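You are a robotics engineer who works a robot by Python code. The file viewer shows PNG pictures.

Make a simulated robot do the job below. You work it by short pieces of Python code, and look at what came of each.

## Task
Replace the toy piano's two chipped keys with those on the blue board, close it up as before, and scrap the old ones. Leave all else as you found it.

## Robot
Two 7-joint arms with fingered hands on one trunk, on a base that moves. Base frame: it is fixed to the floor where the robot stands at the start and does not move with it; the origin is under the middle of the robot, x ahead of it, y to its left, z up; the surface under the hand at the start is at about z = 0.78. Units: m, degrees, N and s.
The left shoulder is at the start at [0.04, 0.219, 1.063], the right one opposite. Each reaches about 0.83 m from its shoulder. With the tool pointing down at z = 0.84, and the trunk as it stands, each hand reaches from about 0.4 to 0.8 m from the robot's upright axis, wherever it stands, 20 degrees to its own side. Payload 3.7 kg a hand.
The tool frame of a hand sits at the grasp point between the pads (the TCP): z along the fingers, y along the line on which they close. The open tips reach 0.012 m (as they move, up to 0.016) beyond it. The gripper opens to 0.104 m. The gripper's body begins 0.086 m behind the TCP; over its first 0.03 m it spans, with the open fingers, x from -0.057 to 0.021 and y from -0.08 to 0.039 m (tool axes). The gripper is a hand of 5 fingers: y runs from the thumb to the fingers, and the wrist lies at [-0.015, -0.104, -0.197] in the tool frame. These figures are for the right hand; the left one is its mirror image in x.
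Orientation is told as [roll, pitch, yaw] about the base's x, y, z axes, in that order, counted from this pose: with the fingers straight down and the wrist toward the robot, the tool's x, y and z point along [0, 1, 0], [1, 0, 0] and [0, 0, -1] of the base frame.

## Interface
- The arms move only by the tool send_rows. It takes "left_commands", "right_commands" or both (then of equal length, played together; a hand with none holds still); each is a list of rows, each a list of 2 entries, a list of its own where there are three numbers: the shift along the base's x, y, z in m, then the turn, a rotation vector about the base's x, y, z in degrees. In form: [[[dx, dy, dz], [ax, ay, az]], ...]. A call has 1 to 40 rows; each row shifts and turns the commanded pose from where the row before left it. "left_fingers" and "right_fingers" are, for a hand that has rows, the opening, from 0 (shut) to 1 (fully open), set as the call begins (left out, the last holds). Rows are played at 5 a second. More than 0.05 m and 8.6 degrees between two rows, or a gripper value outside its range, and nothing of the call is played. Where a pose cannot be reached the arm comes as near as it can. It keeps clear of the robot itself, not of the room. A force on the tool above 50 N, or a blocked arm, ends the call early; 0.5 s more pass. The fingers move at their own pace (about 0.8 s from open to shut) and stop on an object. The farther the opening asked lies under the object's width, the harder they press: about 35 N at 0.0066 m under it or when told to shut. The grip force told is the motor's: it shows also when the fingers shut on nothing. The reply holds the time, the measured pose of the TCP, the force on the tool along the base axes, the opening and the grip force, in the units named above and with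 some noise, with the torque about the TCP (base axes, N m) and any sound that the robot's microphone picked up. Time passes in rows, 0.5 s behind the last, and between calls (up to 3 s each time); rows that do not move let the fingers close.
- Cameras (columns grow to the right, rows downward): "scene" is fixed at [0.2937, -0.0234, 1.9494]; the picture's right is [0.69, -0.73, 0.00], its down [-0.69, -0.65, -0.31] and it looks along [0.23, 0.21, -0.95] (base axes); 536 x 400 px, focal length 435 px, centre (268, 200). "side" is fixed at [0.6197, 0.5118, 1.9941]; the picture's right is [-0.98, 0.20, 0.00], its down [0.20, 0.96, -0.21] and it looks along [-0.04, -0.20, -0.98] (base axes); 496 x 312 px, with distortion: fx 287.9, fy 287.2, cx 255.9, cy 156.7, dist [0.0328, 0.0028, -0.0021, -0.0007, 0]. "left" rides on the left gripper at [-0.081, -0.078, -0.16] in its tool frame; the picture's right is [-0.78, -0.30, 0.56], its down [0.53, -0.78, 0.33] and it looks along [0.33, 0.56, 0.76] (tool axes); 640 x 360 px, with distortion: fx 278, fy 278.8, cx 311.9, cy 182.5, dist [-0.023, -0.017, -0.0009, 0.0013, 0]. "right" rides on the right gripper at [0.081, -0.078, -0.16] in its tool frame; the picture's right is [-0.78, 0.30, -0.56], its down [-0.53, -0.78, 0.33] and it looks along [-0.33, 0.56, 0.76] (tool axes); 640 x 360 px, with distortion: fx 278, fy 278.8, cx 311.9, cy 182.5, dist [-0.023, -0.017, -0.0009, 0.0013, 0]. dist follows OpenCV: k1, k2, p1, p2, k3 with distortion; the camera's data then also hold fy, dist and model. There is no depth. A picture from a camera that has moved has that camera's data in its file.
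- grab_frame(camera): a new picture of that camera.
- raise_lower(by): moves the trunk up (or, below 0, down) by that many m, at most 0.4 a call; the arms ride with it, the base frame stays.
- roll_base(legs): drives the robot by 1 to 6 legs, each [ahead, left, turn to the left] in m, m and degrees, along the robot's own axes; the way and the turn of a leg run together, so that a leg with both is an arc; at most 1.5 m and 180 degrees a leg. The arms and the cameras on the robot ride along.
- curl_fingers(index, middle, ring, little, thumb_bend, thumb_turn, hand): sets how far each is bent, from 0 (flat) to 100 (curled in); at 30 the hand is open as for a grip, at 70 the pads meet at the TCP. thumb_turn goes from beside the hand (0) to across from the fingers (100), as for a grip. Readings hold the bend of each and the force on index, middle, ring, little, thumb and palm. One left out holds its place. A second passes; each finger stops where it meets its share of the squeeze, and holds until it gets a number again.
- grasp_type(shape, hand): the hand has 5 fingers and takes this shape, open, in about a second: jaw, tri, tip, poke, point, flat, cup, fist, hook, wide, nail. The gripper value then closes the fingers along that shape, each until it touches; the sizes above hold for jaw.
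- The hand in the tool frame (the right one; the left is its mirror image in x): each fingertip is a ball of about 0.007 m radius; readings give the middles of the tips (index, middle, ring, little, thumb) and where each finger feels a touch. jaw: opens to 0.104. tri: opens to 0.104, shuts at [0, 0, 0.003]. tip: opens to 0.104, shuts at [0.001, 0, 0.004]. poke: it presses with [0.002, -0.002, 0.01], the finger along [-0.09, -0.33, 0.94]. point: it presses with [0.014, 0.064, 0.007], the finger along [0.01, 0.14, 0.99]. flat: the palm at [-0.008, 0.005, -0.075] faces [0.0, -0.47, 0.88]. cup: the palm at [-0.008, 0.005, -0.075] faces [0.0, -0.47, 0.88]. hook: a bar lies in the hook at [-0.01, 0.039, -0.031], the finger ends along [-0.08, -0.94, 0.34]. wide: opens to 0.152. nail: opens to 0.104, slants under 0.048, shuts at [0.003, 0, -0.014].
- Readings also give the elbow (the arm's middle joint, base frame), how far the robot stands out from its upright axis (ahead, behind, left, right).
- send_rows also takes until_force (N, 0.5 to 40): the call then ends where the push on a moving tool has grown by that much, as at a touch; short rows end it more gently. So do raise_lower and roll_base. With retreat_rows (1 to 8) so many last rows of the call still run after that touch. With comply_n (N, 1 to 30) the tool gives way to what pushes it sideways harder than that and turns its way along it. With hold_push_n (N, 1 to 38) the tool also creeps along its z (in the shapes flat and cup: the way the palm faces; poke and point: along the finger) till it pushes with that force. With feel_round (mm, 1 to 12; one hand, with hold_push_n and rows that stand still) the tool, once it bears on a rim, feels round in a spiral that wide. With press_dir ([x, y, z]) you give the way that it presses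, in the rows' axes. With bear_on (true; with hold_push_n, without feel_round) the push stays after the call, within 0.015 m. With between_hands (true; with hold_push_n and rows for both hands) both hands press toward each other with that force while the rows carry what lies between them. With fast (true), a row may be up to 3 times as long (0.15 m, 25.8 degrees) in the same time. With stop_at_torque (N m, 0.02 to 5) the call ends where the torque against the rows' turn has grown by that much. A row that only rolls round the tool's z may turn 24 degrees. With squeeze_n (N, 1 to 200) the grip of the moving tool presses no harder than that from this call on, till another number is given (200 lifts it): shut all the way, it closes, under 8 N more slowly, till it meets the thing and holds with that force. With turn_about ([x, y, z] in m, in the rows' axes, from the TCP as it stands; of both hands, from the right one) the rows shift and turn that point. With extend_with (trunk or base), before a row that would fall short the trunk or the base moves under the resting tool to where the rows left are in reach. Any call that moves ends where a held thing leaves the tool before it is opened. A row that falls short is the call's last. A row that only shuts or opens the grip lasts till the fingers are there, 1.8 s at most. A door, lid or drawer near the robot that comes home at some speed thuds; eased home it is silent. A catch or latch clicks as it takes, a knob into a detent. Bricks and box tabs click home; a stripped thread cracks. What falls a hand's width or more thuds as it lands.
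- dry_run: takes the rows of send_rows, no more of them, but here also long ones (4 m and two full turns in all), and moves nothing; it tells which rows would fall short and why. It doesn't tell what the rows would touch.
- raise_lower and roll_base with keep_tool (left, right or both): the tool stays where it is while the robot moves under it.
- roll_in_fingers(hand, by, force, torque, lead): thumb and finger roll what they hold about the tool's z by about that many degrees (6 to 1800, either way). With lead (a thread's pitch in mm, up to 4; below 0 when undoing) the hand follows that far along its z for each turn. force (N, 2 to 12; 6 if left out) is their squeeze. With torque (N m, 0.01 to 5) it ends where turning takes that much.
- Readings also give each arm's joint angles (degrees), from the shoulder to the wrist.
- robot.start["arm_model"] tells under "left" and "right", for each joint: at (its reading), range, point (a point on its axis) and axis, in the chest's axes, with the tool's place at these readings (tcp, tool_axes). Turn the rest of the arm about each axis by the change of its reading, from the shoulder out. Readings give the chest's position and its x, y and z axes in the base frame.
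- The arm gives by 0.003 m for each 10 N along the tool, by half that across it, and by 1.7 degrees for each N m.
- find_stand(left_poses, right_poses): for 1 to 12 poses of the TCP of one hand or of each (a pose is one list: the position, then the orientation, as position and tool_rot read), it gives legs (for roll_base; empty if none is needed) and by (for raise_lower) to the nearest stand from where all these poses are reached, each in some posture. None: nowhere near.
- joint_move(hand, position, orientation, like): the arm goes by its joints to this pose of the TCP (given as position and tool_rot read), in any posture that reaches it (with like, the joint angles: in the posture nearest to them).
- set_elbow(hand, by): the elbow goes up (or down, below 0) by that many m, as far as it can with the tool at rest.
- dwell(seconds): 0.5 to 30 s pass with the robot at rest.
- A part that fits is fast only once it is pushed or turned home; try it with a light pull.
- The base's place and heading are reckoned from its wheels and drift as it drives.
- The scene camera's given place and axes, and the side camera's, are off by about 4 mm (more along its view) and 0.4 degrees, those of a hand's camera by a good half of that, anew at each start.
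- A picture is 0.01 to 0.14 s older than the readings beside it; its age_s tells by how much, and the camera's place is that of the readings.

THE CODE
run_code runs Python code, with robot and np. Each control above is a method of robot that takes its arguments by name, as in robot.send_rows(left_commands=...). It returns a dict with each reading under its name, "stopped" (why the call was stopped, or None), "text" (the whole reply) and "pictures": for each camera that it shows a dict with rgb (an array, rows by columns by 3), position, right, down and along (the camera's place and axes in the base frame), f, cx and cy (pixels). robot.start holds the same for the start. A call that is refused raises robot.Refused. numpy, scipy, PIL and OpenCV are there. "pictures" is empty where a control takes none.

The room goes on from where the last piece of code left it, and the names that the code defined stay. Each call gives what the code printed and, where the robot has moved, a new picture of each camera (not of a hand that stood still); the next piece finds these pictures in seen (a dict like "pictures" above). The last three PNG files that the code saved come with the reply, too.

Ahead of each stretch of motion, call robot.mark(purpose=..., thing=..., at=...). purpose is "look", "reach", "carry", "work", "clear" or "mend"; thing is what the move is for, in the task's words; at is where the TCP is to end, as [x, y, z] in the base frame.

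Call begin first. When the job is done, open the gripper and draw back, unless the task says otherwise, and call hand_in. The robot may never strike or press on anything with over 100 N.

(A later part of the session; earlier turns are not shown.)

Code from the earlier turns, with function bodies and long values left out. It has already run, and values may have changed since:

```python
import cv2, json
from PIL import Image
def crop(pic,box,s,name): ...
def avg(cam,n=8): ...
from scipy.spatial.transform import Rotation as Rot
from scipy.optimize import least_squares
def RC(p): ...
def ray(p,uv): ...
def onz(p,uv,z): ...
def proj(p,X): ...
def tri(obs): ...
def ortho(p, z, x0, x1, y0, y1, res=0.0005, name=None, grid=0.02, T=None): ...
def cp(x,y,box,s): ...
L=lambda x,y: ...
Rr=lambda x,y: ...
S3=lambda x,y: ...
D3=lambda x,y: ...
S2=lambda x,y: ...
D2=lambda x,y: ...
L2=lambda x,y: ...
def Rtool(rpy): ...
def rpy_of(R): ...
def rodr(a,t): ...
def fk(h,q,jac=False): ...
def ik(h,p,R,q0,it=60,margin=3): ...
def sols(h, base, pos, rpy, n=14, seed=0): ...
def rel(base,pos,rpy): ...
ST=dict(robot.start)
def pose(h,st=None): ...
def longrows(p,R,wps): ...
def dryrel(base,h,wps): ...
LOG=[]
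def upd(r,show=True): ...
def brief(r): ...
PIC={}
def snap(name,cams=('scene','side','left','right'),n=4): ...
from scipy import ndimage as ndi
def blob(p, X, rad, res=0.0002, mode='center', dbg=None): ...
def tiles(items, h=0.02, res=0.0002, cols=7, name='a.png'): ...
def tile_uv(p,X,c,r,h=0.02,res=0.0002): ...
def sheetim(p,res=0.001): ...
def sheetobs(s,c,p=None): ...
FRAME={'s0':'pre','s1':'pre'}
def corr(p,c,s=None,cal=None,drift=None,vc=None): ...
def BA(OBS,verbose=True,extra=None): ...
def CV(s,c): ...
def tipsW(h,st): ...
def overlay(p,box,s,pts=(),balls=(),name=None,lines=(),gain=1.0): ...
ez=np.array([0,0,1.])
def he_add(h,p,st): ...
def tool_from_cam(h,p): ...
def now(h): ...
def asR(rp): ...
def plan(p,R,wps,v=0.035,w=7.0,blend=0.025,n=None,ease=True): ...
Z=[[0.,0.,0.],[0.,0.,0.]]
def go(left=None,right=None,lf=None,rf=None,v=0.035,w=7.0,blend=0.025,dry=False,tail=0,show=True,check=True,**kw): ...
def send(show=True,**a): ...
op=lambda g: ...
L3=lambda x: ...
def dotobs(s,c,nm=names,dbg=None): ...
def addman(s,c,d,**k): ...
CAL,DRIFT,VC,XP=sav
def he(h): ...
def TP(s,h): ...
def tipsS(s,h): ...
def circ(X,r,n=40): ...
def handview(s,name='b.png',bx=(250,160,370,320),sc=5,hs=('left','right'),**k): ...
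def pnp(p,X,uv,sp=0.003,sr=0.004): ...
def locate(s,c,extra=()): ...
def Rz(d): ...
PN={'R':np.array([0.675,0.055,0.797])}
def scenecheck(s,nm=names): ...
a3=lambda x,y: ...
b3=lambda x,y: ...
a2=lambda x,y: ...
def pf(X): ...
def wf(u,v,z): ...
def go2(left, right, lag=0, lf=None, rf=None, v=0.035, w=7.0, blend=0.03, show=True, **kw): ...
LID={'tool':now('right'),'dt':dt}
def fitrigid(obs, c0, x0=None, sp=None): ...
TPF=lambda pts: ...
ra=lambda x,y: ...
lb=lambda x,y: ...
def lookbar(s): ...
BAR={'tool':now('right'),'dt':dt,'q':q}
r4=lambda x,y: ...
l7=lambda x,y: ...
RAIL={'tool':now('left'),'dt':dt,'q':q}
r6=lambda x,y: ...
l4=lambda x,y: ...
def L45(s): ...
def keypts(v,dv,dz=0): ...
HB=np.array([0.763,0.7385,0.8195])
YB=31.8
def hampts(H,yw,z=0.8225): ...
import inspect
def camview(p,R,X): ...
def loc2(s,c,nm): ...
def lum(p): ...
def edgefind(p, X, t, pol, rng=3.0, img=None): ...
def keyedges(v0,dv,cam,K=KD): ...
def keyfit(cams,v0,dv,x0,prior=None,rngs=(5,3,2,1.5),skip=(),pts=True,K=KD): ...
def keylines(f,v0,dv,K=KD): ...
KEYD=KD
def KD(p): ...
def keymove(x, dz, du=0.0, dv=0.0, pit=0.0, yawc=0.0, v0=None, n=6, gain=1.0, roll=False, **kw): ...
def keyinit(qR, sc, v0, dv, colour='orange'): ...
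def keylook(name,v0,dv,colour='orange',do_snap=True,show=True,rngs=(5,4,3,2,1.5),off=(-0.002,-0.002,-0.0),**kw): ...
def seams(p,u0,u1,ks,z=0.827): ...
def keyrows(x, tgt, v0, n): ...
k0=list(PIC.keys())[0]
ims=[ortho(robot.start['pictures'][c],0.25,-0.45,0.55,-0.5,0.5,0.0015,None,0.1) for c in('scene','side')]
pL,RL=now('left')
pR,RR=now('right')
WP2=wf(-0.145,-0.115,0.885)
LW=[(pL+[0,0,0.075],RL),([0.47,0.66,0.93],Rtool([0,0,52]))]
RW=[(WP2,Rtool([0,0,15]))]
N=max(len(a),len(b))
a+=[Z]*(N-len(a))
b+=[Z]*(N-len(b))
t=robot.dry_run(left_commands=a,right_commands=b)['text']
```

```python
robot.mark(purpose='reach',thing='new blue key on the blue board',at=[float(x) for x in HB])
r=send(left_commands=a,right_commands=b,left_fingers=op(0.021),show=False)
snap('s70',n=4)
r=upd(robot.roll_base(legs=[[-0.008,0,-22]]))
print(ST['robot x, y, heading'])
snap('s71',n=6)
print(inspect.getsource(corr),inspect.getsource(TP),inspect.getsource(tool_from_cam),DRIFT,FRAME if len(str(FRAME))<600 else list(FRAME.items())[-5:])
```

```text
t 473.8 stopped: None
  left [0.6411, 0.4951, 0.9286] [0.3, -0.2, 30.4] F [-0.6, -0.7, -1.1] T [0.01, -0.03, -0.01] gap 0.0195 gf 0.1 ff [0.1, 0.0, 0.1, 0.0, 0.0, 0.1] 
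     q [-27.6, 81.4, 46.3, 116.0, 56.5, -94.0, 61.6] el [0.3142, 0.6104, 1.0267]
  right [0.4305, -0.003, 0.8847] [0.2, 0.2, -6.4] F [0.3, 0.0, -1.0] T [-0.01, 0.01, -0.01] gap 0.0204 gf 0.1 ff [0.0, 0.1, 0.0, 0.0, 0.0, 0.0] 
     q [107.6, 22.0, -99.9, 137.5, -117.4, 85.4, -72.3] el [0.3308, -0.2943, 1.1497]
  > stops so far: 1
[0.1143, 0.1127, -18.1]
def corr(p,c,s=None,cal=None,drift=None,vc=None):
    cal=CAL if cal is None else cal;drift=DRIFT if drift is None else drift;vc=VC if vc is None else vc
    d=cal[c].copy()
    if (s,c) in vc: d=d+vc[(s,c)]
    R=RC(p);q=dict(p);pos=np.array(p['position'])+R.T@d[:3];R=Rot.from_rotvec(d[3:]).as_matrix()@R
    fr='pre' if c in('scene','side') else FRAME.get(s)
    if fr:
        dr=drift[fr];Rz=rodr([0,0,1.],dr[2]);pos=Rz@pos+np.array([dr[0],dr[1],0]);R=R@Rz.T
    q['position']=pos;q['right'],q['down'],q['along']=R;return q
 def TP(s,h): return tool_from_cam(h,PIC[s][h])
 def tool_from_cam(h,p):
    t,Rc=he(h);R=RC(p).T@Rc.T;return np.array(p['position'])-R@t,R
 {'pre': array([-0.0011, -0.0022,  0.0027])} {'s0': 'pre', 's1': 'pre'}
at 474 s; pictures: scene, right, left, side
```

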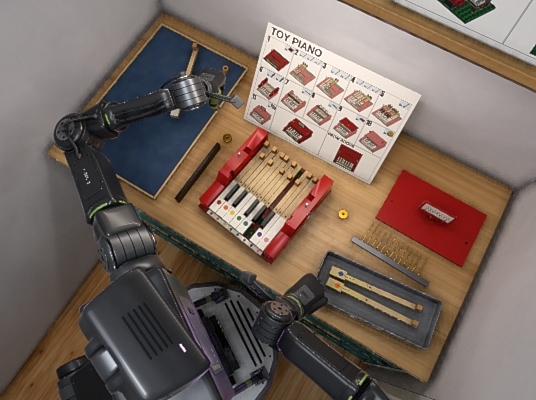

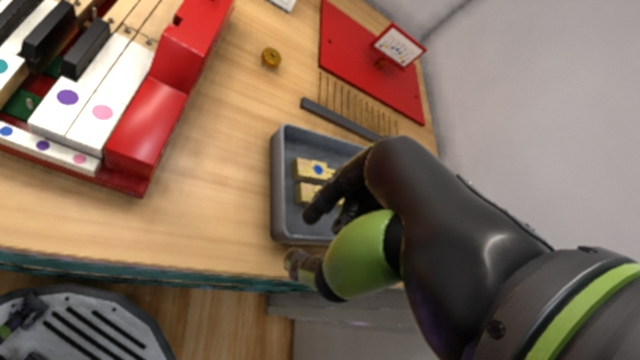

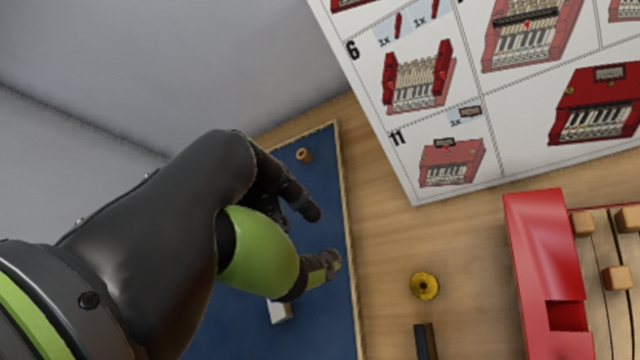

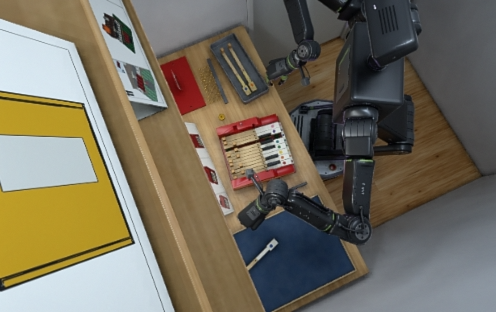

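```python
NM=['red','orange','yellow','green','teal','purple','pink']
scenecheck('s71',NM)
def fitdrift(s,key,extra=()):
    DRIFT[key]=np.zeros(3) if key not in DRIFT else DRIFT[key];FRAME[s]=key
    for it in range(2):
        o=[x for c in('left','right') for x in dotobs(s,c,NM)+sheetobs(s,c,CV(s,c)) if x[2] in XP]
        def res(d):
            dr=dict(DRIFT);dr[key]=d
            return np.concatenate([proj(corr(PIC[s][x[1]],x[1],s,drift=dr),XP[x[2]])[0]-x[3] for x in o]+[np.array([d[2]/0.01])])
        r=least_squares(res,DRIFT[key],x_scale=0.001,loss='soft_l1');DRIFT[key]=r.x
    print([(x[1][0],x[2]) for x in o],r.x,np.degrees(r.x[2]),r.fun.round(1))
def toW(X,key): d=DRIFT[key];return rodr([0,0,1.],d[2])@np.array(X)+[d[0],d[1],0]
def toB(X,key): d=DRIFT[key];return rodr([0,0,1.],-d[2])@(np.array(X)-[d[0],d[1],0])
fitdrift('s71','t1')
print((toB(HB,'t1')-HB)*1e3,(toB(wf(0,0,0.8),'t1')-wf(0,0,0.8))*1e3)
ims=[ortho(CV('s70','scene'),0.8235,0.73,0.80,0.70,0.78,0.00015,None,0.01),ortho(CV('s59','scene'),0.8235,0.73,0.80,0.70,0.78,0.00015,None,0.01)]
Image.fromarray(np.hstack(ims)).save('a.png')
Image.fromarray(cv2.resize(PIC['s70']['left']['rgb'],None,fx=2,fy=2,interpolation=cv2.INTER_CUBIC)).save('b.png')
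```

```text
scene dots s71 ['red', 'orange', 'yellow', 'green', 'teal', 'purple', 'pink'] 
 [[ 0.   0.2  0.   0.1 -0.2  0.  -0.2]
 [ 0.5  0.   0.3  0.1  0.2 -0.1  0.2]]
[('l', 'sh5'), ('l', 'sh10'), ('l', 'sh11'), ('r', 'purple'), ('r', 'pink')] [-0.0014  0.0027 -0.0068] -0.3900114336337638 [ 0.3  0.1 -0.1  0.4  0.  -0.6 -0.5 -0.2  0.3  0.1 -0.7]
[-3.6225  2.4598  0.    ] [-0.2691  1.3112  0.    ]
at 474 s; pictures: a.png, b.png
```

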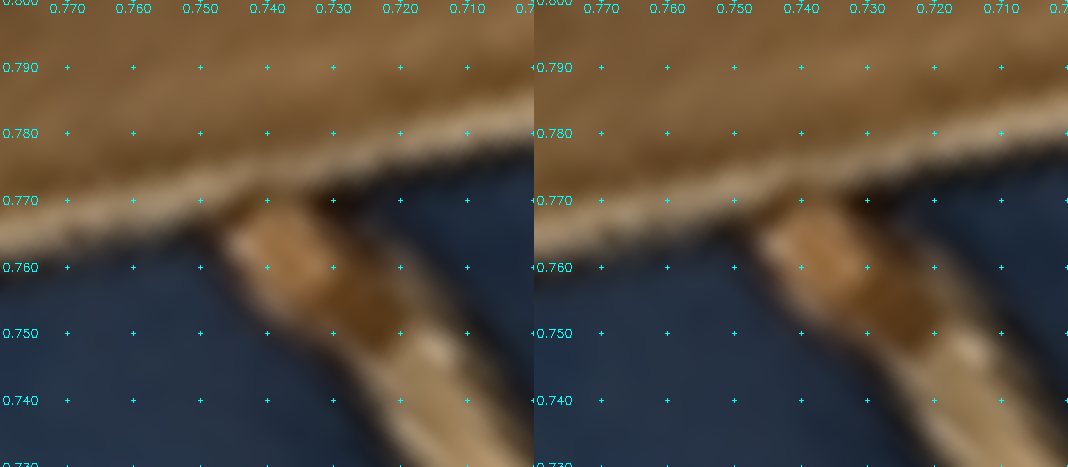

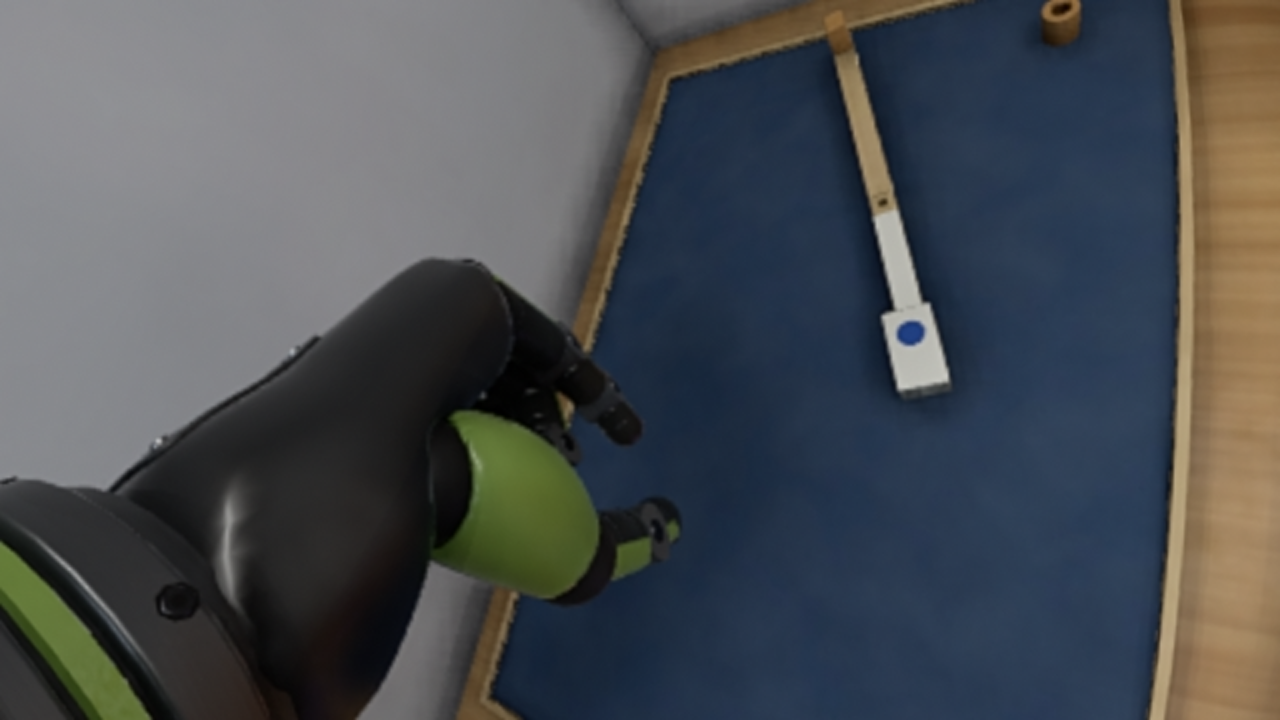

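```python
pl=CV('s70','left');sc=CV('s70','scene');sd=CV('s70','side')
b1=blob(pl,XP['nb_dot'],0.0062);b2=blob(sc,XP['nb_dot'],0.0062);b3=blob(sd,XP['nb_dot'],0.0062)
print(b1[1:],b2[1:],b3[1:] if b3 else None)
Xd,e=tri([(pl,b1[0]),(sc,b2[0])]);print(Xd,e)
d_=Rz(YB)[:,0];n_=Rz(YB)[:,1]
def TK(P): return np.array([HB[0],HB[1],0])+P[:,:1]*d_+P[:,1:2]*n_+P[:,2:]*ez
i1=ortho(pl,0.8048,-0.25,0.03,-0.025,0.025,0.0003,None,0.01,T=TK);i2=ortho(sc,0.8048,-0.25,0.03,-0.025,0.025,0.0003,None,0.01,T=TK);i3=ortho(pl,0.8255,-0.25,0.03,-0.025,0.025,0.0003,None,0.01,T=TK);i4=ortho(sc,0.8255,-0.25,0.03,-0.025,0.025,0.0003,None,0.01,T=TK)
Image.fromarray(np.hstack([i1,i2,i3,i4])).save('a.png')
gb2=toB(HB,'t1');yb2=YB-np.degrees(DRIFT['t1'][2])
go(left=[(gb2+[-0.02,-0.012,0.06],[0,0,yb2]),(gb2+[0,0,0.03],[0,0,yb2]),(gb2,[0,0,yb2]),(gb2+[0,0,0.04],[0,2.3,yb2])],dry=True)
```

```text
(np.float64(0.006448566005791552), array([0.5824, 0.6294, 0.8052])) (np.float64(0.005938748638321377), array([0.5818, 0.6291, 0.8052])) (np.float64(0.005640767343449978), array([0.5813, 0.6294, 0.8052]))
[0.5824 0.6294 0.805 ] [ 0.0021  0.0635  0.078  -0.1735]
13 every row is in reach
left fingertips at the last pose, as now bent (base frame): [[0.778, 0.75, 0.856], [0.757, 0.748, 0.909], [0.745, 0.759, 0.916], [0.739, 0.768, 0.923], [0.746, 0.731, 0.858]]
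at 474 s; pictures: scene, side, a.png
```

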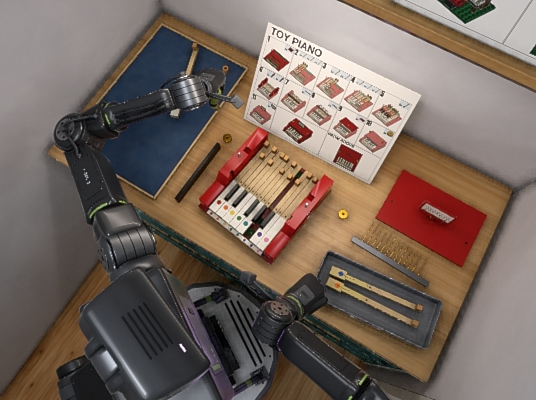

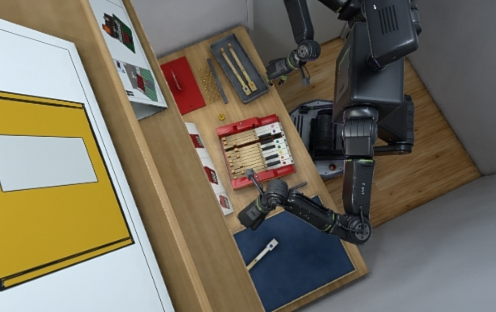

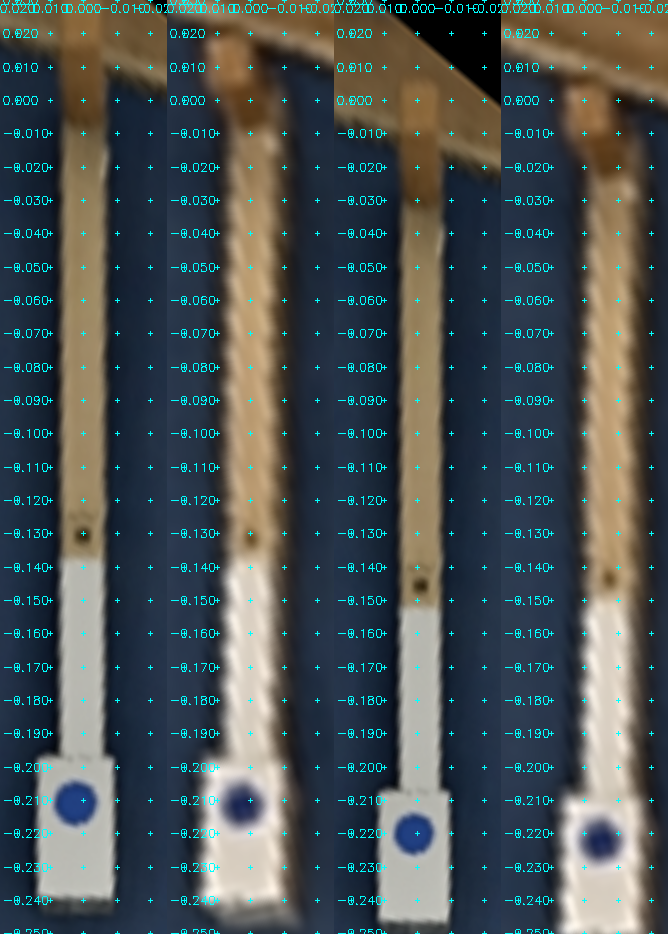

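```python
r=go(left=[(gb2+[-0.015,-0.02,0.065],[0,0,yb2]),(gb2+[0,0,0.024],[0,0,yb2])],v=0.032)
snap('s72',n=6);FRAME['s72']='t1'
pl=CV('s72','left')
i1=ortho(pl,0.8048,-0.08,0.03,-0.025,0.025,0.00015,None,0.01,T=TK);i3=ortho(pl,0.8255,-0.08,0.03,-0.025,0.025,0.00015,None,0.01,T=TK)
i5=overlay(pl,(270,170,380,317),5,gain=1.6)
Image.fromarray(np.hstack([i1[:734],i3[:734],i5[:734]])).save('a.png')
t=toW(TP('s72','left')[0],'t1');print(t,(t-HB)@d_,(t-HB)@n_,rpy_of(TP('s72','left')[1]))
```

```text
t 477.2 stopped: None
  left [0.7615, 0.7391, 0.8448] [0.1, 0.0, 32.1] F [-0.6, 0.0, -1.0] T [-0.02, -0.01, 0.01] gap 0.0195 gf 0.0 ff [0.0, 0.1, 0.1, 0.0, 0.0, 0.0] 
     q [-62.7, 106.0, 35.8, 39.2, 108.4, -42.4, 13.1] el [0.406, 0.5686, 1.0951]
  right [0.431, -0.0034, 0.8845] [0.2, 0.2, -6.4] F [-0.2, 0.4, 0.1] T [0.02, -0.01, 0.02] gap 0.0204 gf 0.2 ff [0.0, 0.1, 0.0, 0.1, 0.0, 0.1] 
     q [107.7, 22.2, -99.9, 137.6, -117.4, 85.3, -72.3] el [0.3295, -0.2957, 1.1478]
  > left joints allow a turn about the tool's z of: [10.0, -40.0]
  > stops so far: 1
[0.7637 0.7374 0.843 ] 6.181795277058565e-05 -0.0012788413793537556 [ 0.0371  0.0375 32.0625]
at 477 s; pictures: scene, left, side, a.png
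```

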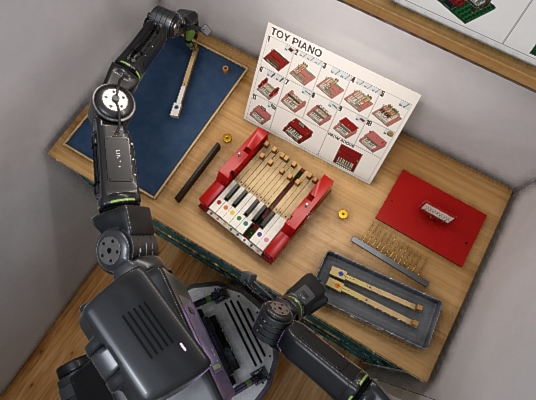

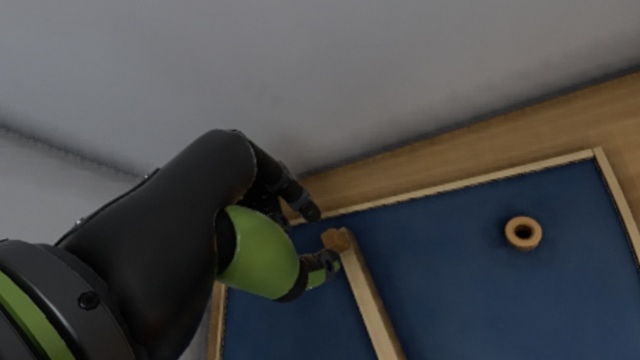

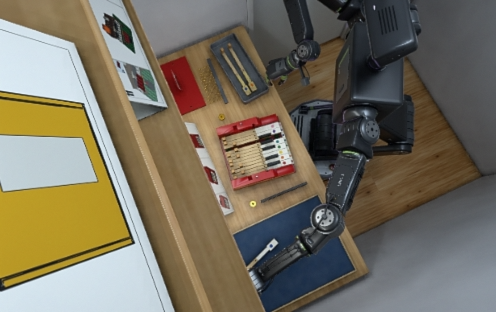

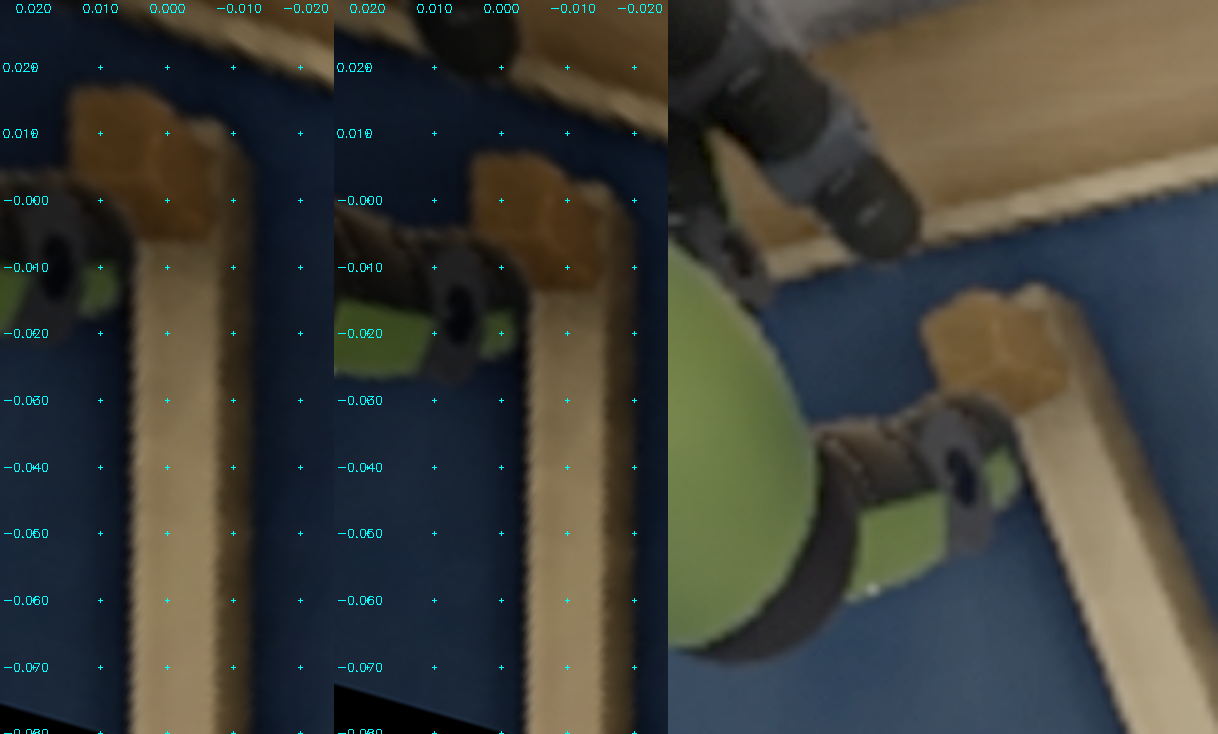

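```python
gk3=toB(HB+0.0018*d_+0.000*n_+[0,0,0.0003],'t1')
r=go(left=[(gk3+[0,0,0.012],[0,0,yb2]),(gk3,[0,0,yb2])],v=0.008,until_force=4,show=False);print(r['stopped'])
snap('s73',('left',),n=4);FRAME['s73']='t1'
t=toW(TP('s73','left')[0],'t1');print(t,(t-HB)@d_,(t-HB)@n_,rpy_of(TP('s73','left')[1]),ST['left_finger forces'])
pl=CV('s73','left')
i1=ortho(pl,0.8048,-0.08,0.03,-0.025,0.025,0.00015,None,0.01,T=TK);i3=ortho(pl,0.8255,-0.08,0.03,-0.025,0.025,0.00015,None,0.01,T=TK)
i5=overlay(pl,(270,170,380,317),5,gain=1.6)
Image.fromarray(np.hstack([i1[:734],i3[:734],i5[:734]])).save('a.png')
```

```text
None
[0.7637 0.7414 0.8195] 0.002144050843391687 0.0020875509607545238 [ 0.0201  0.1972 32.1556] [0.0, 0.0, 0.0, 0.0, 0.2, 0.0]
at 479 s; pictures: scene, left, side, a.png
```

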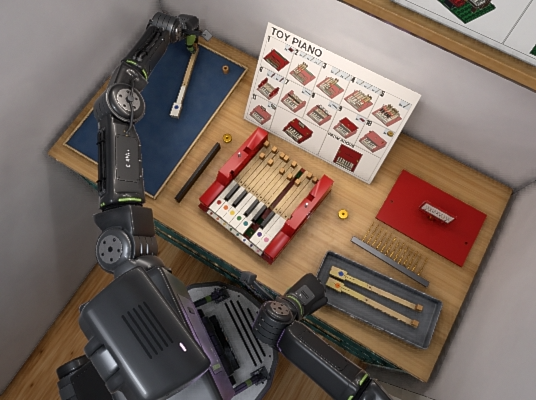

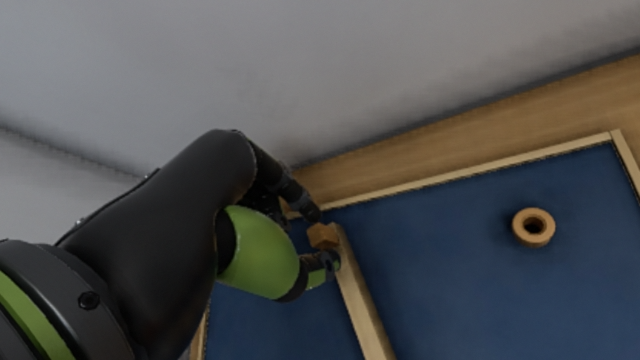

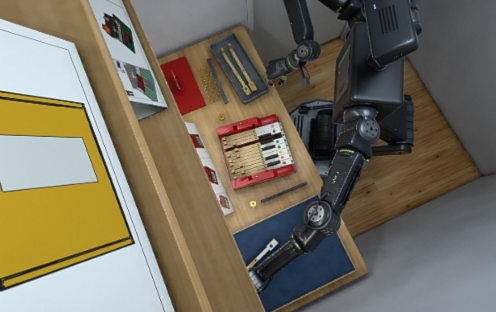

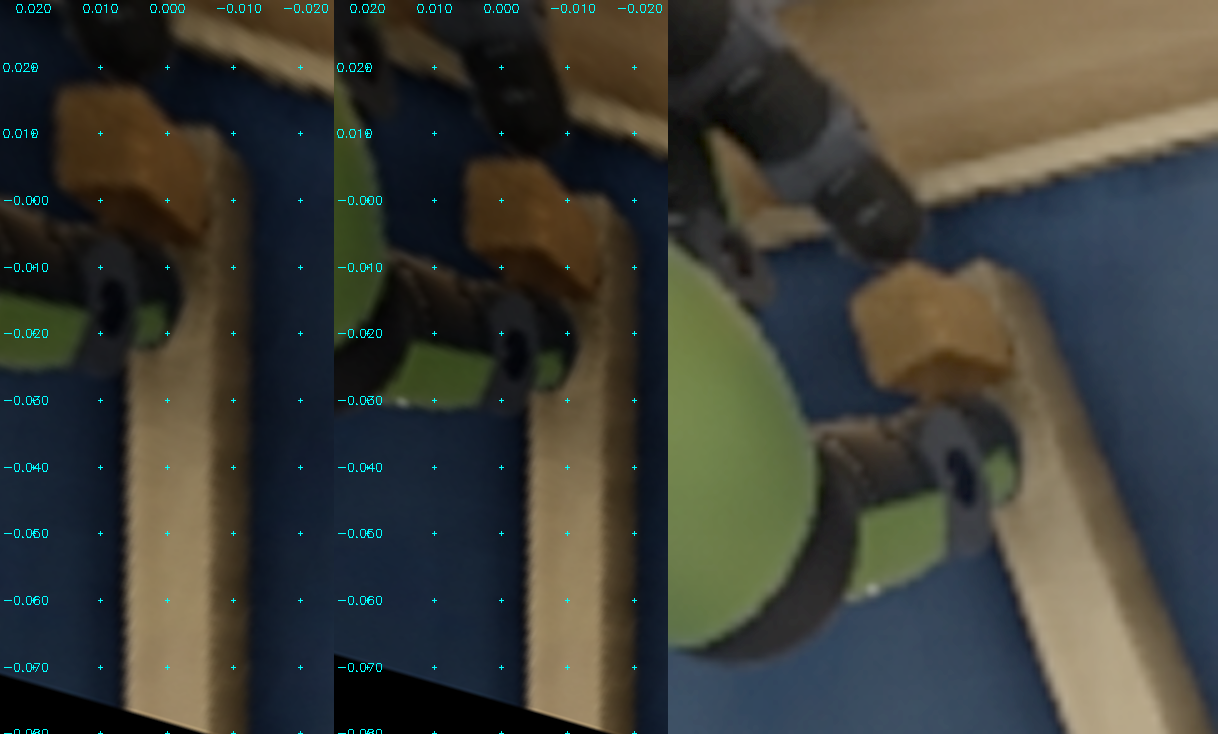

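```python
r=send(left_commands=[[L3(-0.0013*n_),[0,0,0]],Z,Z,Z],left_fingers=0.0,squeeze_n=18,show=False)
print(ST['left_finger_gap'],ST['left_finger forces'],ST['left_touch'],ST['left_fingertips'][0],ST['left_fingertips'][4])
snap('s74',('left','scene'),n=4);FRAME['s74']='t1'
t=toW(TP('s74','left')[0],'t1');print(t,(t-HB)@d_,(t-HB)@n_,rpy_of(TP('s74','left')[1]))
pl=CV('s74','left')
i1=ortho(pl,0.8048,-0.08,0.03,-0.025,0.025,0.00015,None,0.01,T=TK);i3=ortho(pl,0.8255,-0.08,0.03,-0.025,0.025,0.00015,None,0.01,T=TK)
i5=overlay(pl,(270,170,380,317),5,gain=1.6)
Image.fromarray(np.hstack([i1[:734],i3[:734],i5[:734]])).save('a.png')
```

```text
0.0087 [17.5, 0.0, 0.0, 0.0, 17.4, 0.0] [[-0.0012, 0.0081, 0.0039], None, None, None, [0.0003, -0.0056, 0.0034]] [-0.0017, 0.0109, 0.0041] [0.0006, -0.0113, 0.0033]
[0.7658 0.7394 0.8194] 0.002847980936312306 -0.0007099260475217573 [ 0.1417  0.0274 32.0698]
at 480 s; pictures: scene, left, side, a.png
```

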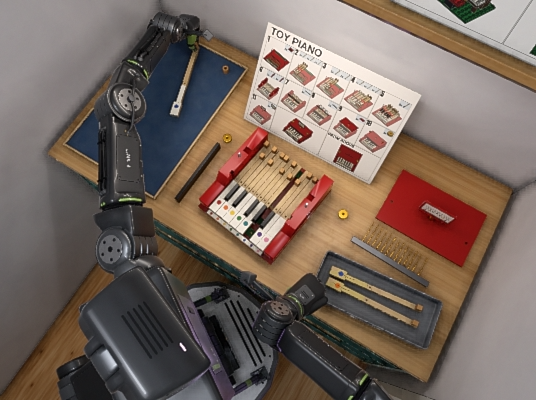

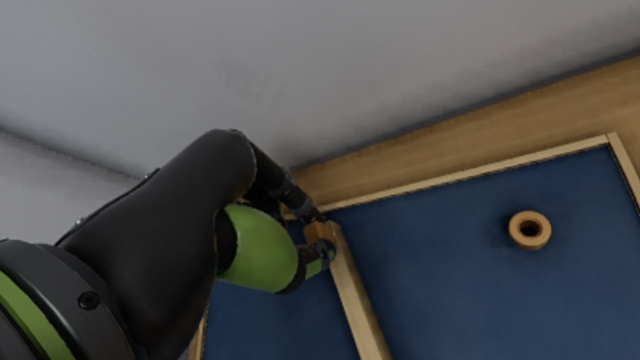

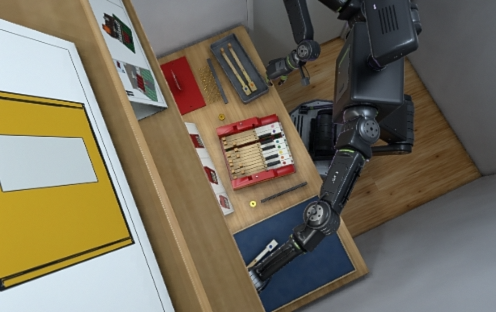

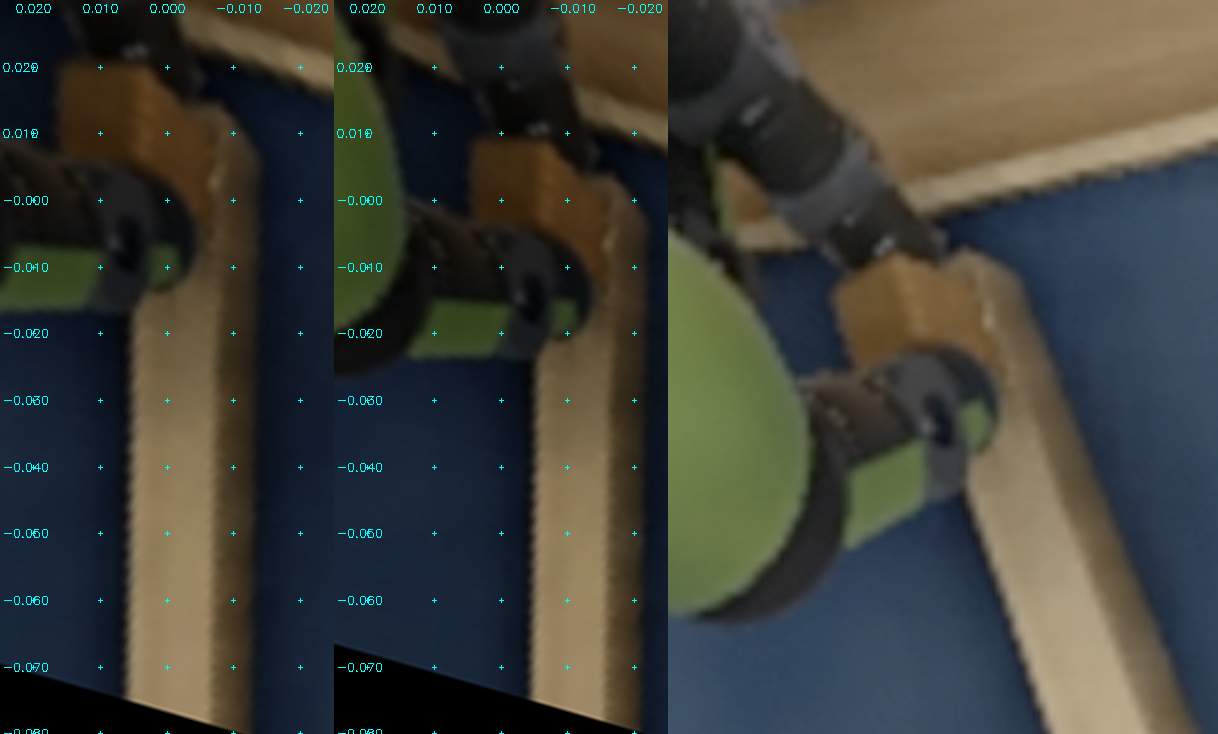

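```python
VB=-0.0366;DVB=0.0018
pL,RL=now('left')
Rp=RL@Rot.from_rotvec([np.radians(3.0),0,0]).as_matrix();print(rpy_of(Rp))
Rh=Rz(4.95+0.39-32.07)@Rp
hv=toB(wf(0.0845,VB+0.001,0.925),'t1')
LW=[(pL+[-0.004,-0.002,0.05],Rp),([0.675,0.56,0.95],Rz(-10)@Rp),([0.672,0.30,0.95],Rh),(hv,Rh)]
go(left=LW,dry=True,blend=0.04)
robot.mark(purpose='carry',thing='new blue key into its slot',at=[float(x) for x in wf(0.0845,VB,0.842)])
r=go(left=LW,blend=0.04,v=0.032,squeeze_n=18)
snap('s75',n=2);FRAME['s75']='t1'
```

```text
[ 0.1419  3.0274 32.0772]
20 every row is in reach
left fingertips at the last pose, as now bent (base frame): [[0.692, 0.219, 0.923], [0.68, 0.228, 0.979], [0.675, 0.244, 0.987], [0.673, 0.255, 0.993], [0.67, 0.218, 0.925]]
t 485.6 stopped: None
  left [0.6822, 0.2197, 0.9261] [-0.2, 3.1, 5.6] F [-0.8, 0.0, 0.4] T [-0.02, -0.03, 0.03] gap 0.0086 gf 17.8 ff [17.2, 0.1, 0.0, 0.1, 17.2, 0.1] 
     q [-39.8, 135.8, 36.3, 110.9, 81.6, -59.0, 85.0] el [0.4429, 0.4607, 1.2337]
  right [0.431, -0.0035, 0.8845] [0.2, 0.1, -6.4] F [0.4, 0.5, 0.6] T [0.01, -0.03, -0.01] gap 0.0204 gf 0.0 ff [0.0, 0.1, 0.1, 0.0, 0.0, 0.0] 
     q [107.7, 21.8, -99.9, 137.5, -117.3, 85.5, -72.2] el [0.3322, -0.2942, 1.1531]
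  > left_touch: [[-0.0008, 0.0082, 0.0042], -, -, -, [-0.0006, -0.0061, 0.0027]]
  > left joints allow a turn about the tool's z of: [140.0, -70.0]
  > stops so far: 1
at 486 s; pictures: scene, left, side
```

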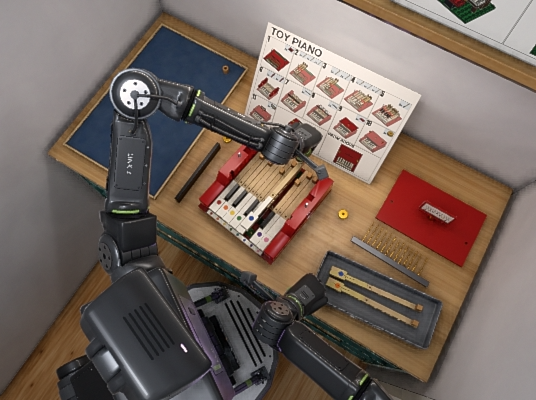

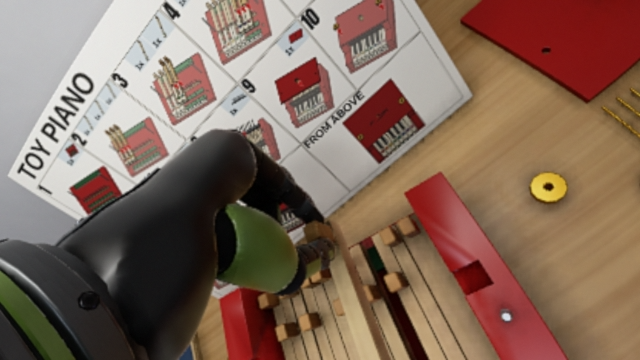

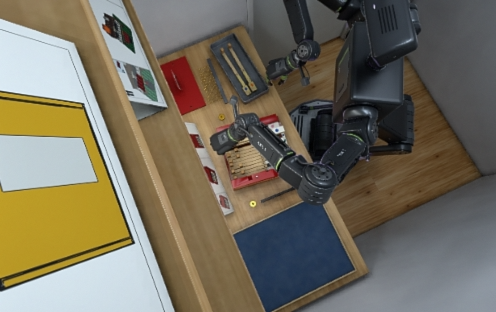

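```python
for dz_ in (0.925,0.842):
    print([(s_[0].round().astype(int).tolist()) for s_ in sols('left',(0.118,0.11,3.7,1.06),wf(0.0845,VB,dz_),[0,2,5],n=10)][:4])
r=upd(robot.roll_base(legs=[[0.004,-0.002,21.8]],keep_tool='left'))
print(ST['robot x, y, heading'])
snap('s76',n=6)
fitdrift('s76','t2')
```

```text
[[114, 24, -111, 91, -102, 66, -107], [53, -20, -4, 91, -19, -110, 5], [96, 26, -87, 91, -116, 82, -112], [53, -20, -4, 91, -19, -110, 5]]
[[105, 23, -114, 92, -113, 61, -100], [41, -20, -5, 92, -20, -100, 5], [124, 9, -144, 92, -96, 37, -91], [41, -20, -5, 92, -20, -100, 5]]
t 488.1 stopped: None
  left [0.6822, 0.2184, 0.9271] [0.2, 2.8, 5.4] F [0.9, -0.7, -0.4] T [-0.01, -0.05, -0.01] gap 0.0088 gf 18.1 ff [18.4, 0.0, 0.0, 0.0, 18.4, 0.1] 
     q [-57.7, 146.7, 58.5, 99.6, 80.2, -64.1, 78.6] el [0.4281, 0.4623, 1.1988]
  right [0.4498, 0.0677, 0.884] [0.1, 0.0, 6.4] F [-0.2, -0.4, 1.0] T [-0.02, -0.03, -0.01] gap 0.0204 gf 0.0 ff [0.0, 0.1, 0.1, 0.0, 0.0, 0.0] 
     q [107.8, 21.8, -99.7, 137.6, -117.1, 85.6, -72.1] el [0.4141, -0.2339, 1.1493]
  > left_touch: [[-0.001, 0.0069, 0.0041], -, -, -, [-0.0001, -0.0067, 0.0029]]
  > stops so far: 1
  > cut short: leg 1
[0.1172, 0.1116, -5.4]
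[('l', 'sh1'), ('l', 'sh2'), ('l', 'sh8'), ('l', 'sh12'), ('r', 'orange'), ('r', 'yellow'), ('r', 'green'), ('r', 'teal'), ('r', 'purple'), ('r', 'pink')] [-0.0013 -0.0006 -0.    ] -0.0007950486912326717 [ 0.8 -0.2  0.8  0.1 -0.   0.6 -1.   0.2 -0.   0.2  0.4  0.1  0.2  0.  -0.  -0.1 -0.5 -0.2 -0.1  0.1 -0. ]
at 488 s; pictures: scene, right, side
```

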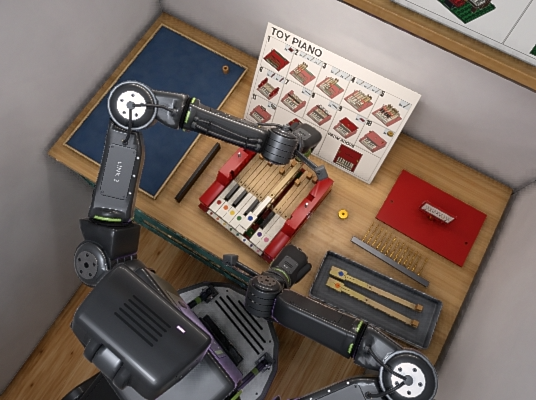

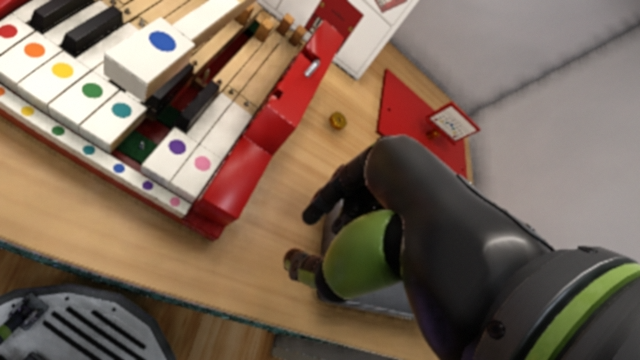

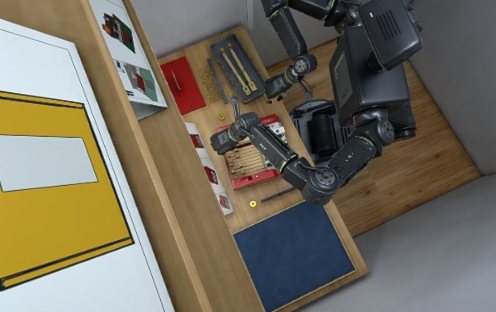

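```python
print(r['text'][-600:])
KEYD['lw']=0.0063
def keyinit(qR,sc,v0,dv,colour='orange'):
    im=qR['rgb'].astype(float);r_,g_,b_=im[...,0],im[...,1],im[...,2]
    m=(b_>r_+55)&(b_>g_+40)
    m[:,330:]=False
    lab,k=ndi.label(ndi.binary_opening(m,iterations=1));sz=ndi.sum(m,lab,range(1,k+1));i=sz.argmax()+1
    r0,c0=ndi.center_of_mass(lab==i);return np.array([c0,r0]),sz.max()
_TP=TP
def TP(s,h):
    p,R=tool_from_cam(h,PIC[s][h]);fr=FRAME.get(s)
    if fr and fr!='pre': return toW(p,fr),rodr([0,0,1.],DRIFT[fr][2])@R
    return p,R
_snap=snap;CURF='t2'
def snap(name,cams=('scene','side','left','right'),n=4):
    FRAME[name]=CURF;return _snap(name,cams,n)
xk,fk_,qR,qL=keylook('s76',VB,DVB,do_snap=False,off=(0.0005,-0.0007,0.0),show=False)
overlay(qR,(60,0,330,200),4,lines=keylines(fk_,VB,DVB)[:1],name='a.png')
pL,RL=now('left')
for dy in (-6,0,4,8):
    print(dy,end=' ');go(left=[(pL+[0,0,-0.04],Rz(dy)@RL),(pL+[0,0,-0.085],Rz(dy)@RL)],dry=True)
for nm,D in(('lid',LID),('bar',BAR)):
    for key in('place','tool'):
        p_,R_=D[key];print(nm,key,[(s_[0].round().astype(int).tolist()) for s_ in sols('right',(0.1172,0.1116,-5.4,1.06),p_,rpy_of(R_),n=10)][:2])
```

```text
er forces: [0.0, 0.1, 0.1, 0.0, 0.0, 0.0]
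right_fingertips: [[0.0007, 0.0171, 0.004], [-0.0086, -0.003, -0.0474], [-0.0248, -0.0073, -0.0549], [-0.0362, -0.0076, -0.0622], [0.0002, -0.018, 0.0031]]
right_joint angles: [107.8, 21.8, -99.7, 137.6, -117.1, 85.6, -72.1]
right_elbow: [0.4141, -0.2339, 1.1493]
trunk travel left (down, up): [-0.299, 0.173]
robot x, y, heading: [0.1172, 0.1116, -5.4]
stands out: [0.598, 0.399, 0.456, 0.387]
chest position: [0.1206, 0.1109, 1.062]
chest axes: [[0.9959, -0.0899, -0.0015], [0.0899, 0.9959, -0.0006], [0.0015, 0.0005, 1.0]]
stops so far: 1
cut short: leg 1
locate s76 right ['orange', 'yellow', 'green', 'teal', 'purple', 'pink'] [ 0.2  0.2 -0.5] [ 0.    0.   -0.02] rms 0.17
locate s76 left ['sh1', 'sh2', 'sh8', 'sh12'] [ 1.4  0.8 -1.5] [ 0.11  0.   -0.02] rms 0.12
tcp [ 0.0846 -0.0357  0.9246] init [ 0.6  0.2 82.6] [ 0.   2.4 -1. ]
{'hl': (5, -0.16), 'hr': (6, 0.15), 'hf': (5, 0.04), 'wl': (3, 0.05), 'wr': (5, 0.02), 'Ll': (6, -0.17), 'Lr': (6, -0.12)} [('right dot', [0.1, 0.24]), ('scene dot', [-0.04, 0.03])]
shift mm [ 1.61  1.05 81.8 ] roll,pitch,yaw [-0.57  2.35 -0.91]
   rear [ 0.32  0.59 81.4 ]
   pin [ 0.46  2.84 87.15]
   front [ 0.56  4.59 91.64]
-6 5 every row is in reach
left fingertips at the last pose, as now bent (base frame): [[0.692, 0.217, 0.837], [0.683, 0.226, 0.899], [0.681, 0.243, 0.908], [0.68, 0.255, 0.913], [0.67, 0.218, 0.839]]
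0 5 left hand would fall short: row 5 (row 5: joint 1, 2 at its end (1 is at the shoulder); short by 0.01 m and 0.0 degrees; another posture of the arm reaches the last pose; with extend_with the robot looks for a place from which the rows are in reach)
left fingertips at the last pose, as now bent (base frame): [[0.692, 0.218, 0.837], [0.682, 0.226, 0.899], [0.678, 0.243, 0.908], [0.677, 0.255, 0.913], [0.67, 0.217, 0.839]]
4 5 left hand would fall short: row 4 (row 4: joint 1, 2 at its end (1 is at the shoulder); short by 0.017 m and 0.0 degrees; another posture of the arm reaches the last pose; with extend_with the robot looks for a place from which the rows are in reach)
left fingertips at the last pose, as now bent (base frame): [[0.692, 0.219, 0.837], [0.681, 0.226, 0.899], [0.677, 0.243, 0.908], [0.674, 0.254, 0.913], [0.671, 0.216, 0.839]]
8 5 left hand would fall short: row 3, 4 (row 3: joint 1, 2 at its end (1 is at the shoulder); short by 0.014 m and 1.0 degrees; another posture of the arm reaches the last pose; with extend_with the robot looks for a place from which the rows are in reach)
left fingertips at the last pose, as now bent (base frame): [[0.692, 0.22, 0.837], [0.681, 0.226, 0.899], [0.675, 0.242, 0.908], [0.672, 0.254, 0.913], [0.671, 0.216, 0.839]]
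lid place [[77, 1, -11, 24, -161, 65, 167], [79, -7, 32, 24, 161, 65, 157]]
lid tool [[127, -17, -119, 76, -82, 56, -97], [73, -20, -55, 76, 23, -106, 56]]
bar place [[80, 49, -90, 97, -120, 48, -139], [39, 28, -25, 97, 39, -80, 12]]
bar tool [[121, -20, -126, 81, -99, 51, -80], [55, -20, -54, 81, 3, -99, 49]]
at 488 s; pictures: scene, side, a.png
```

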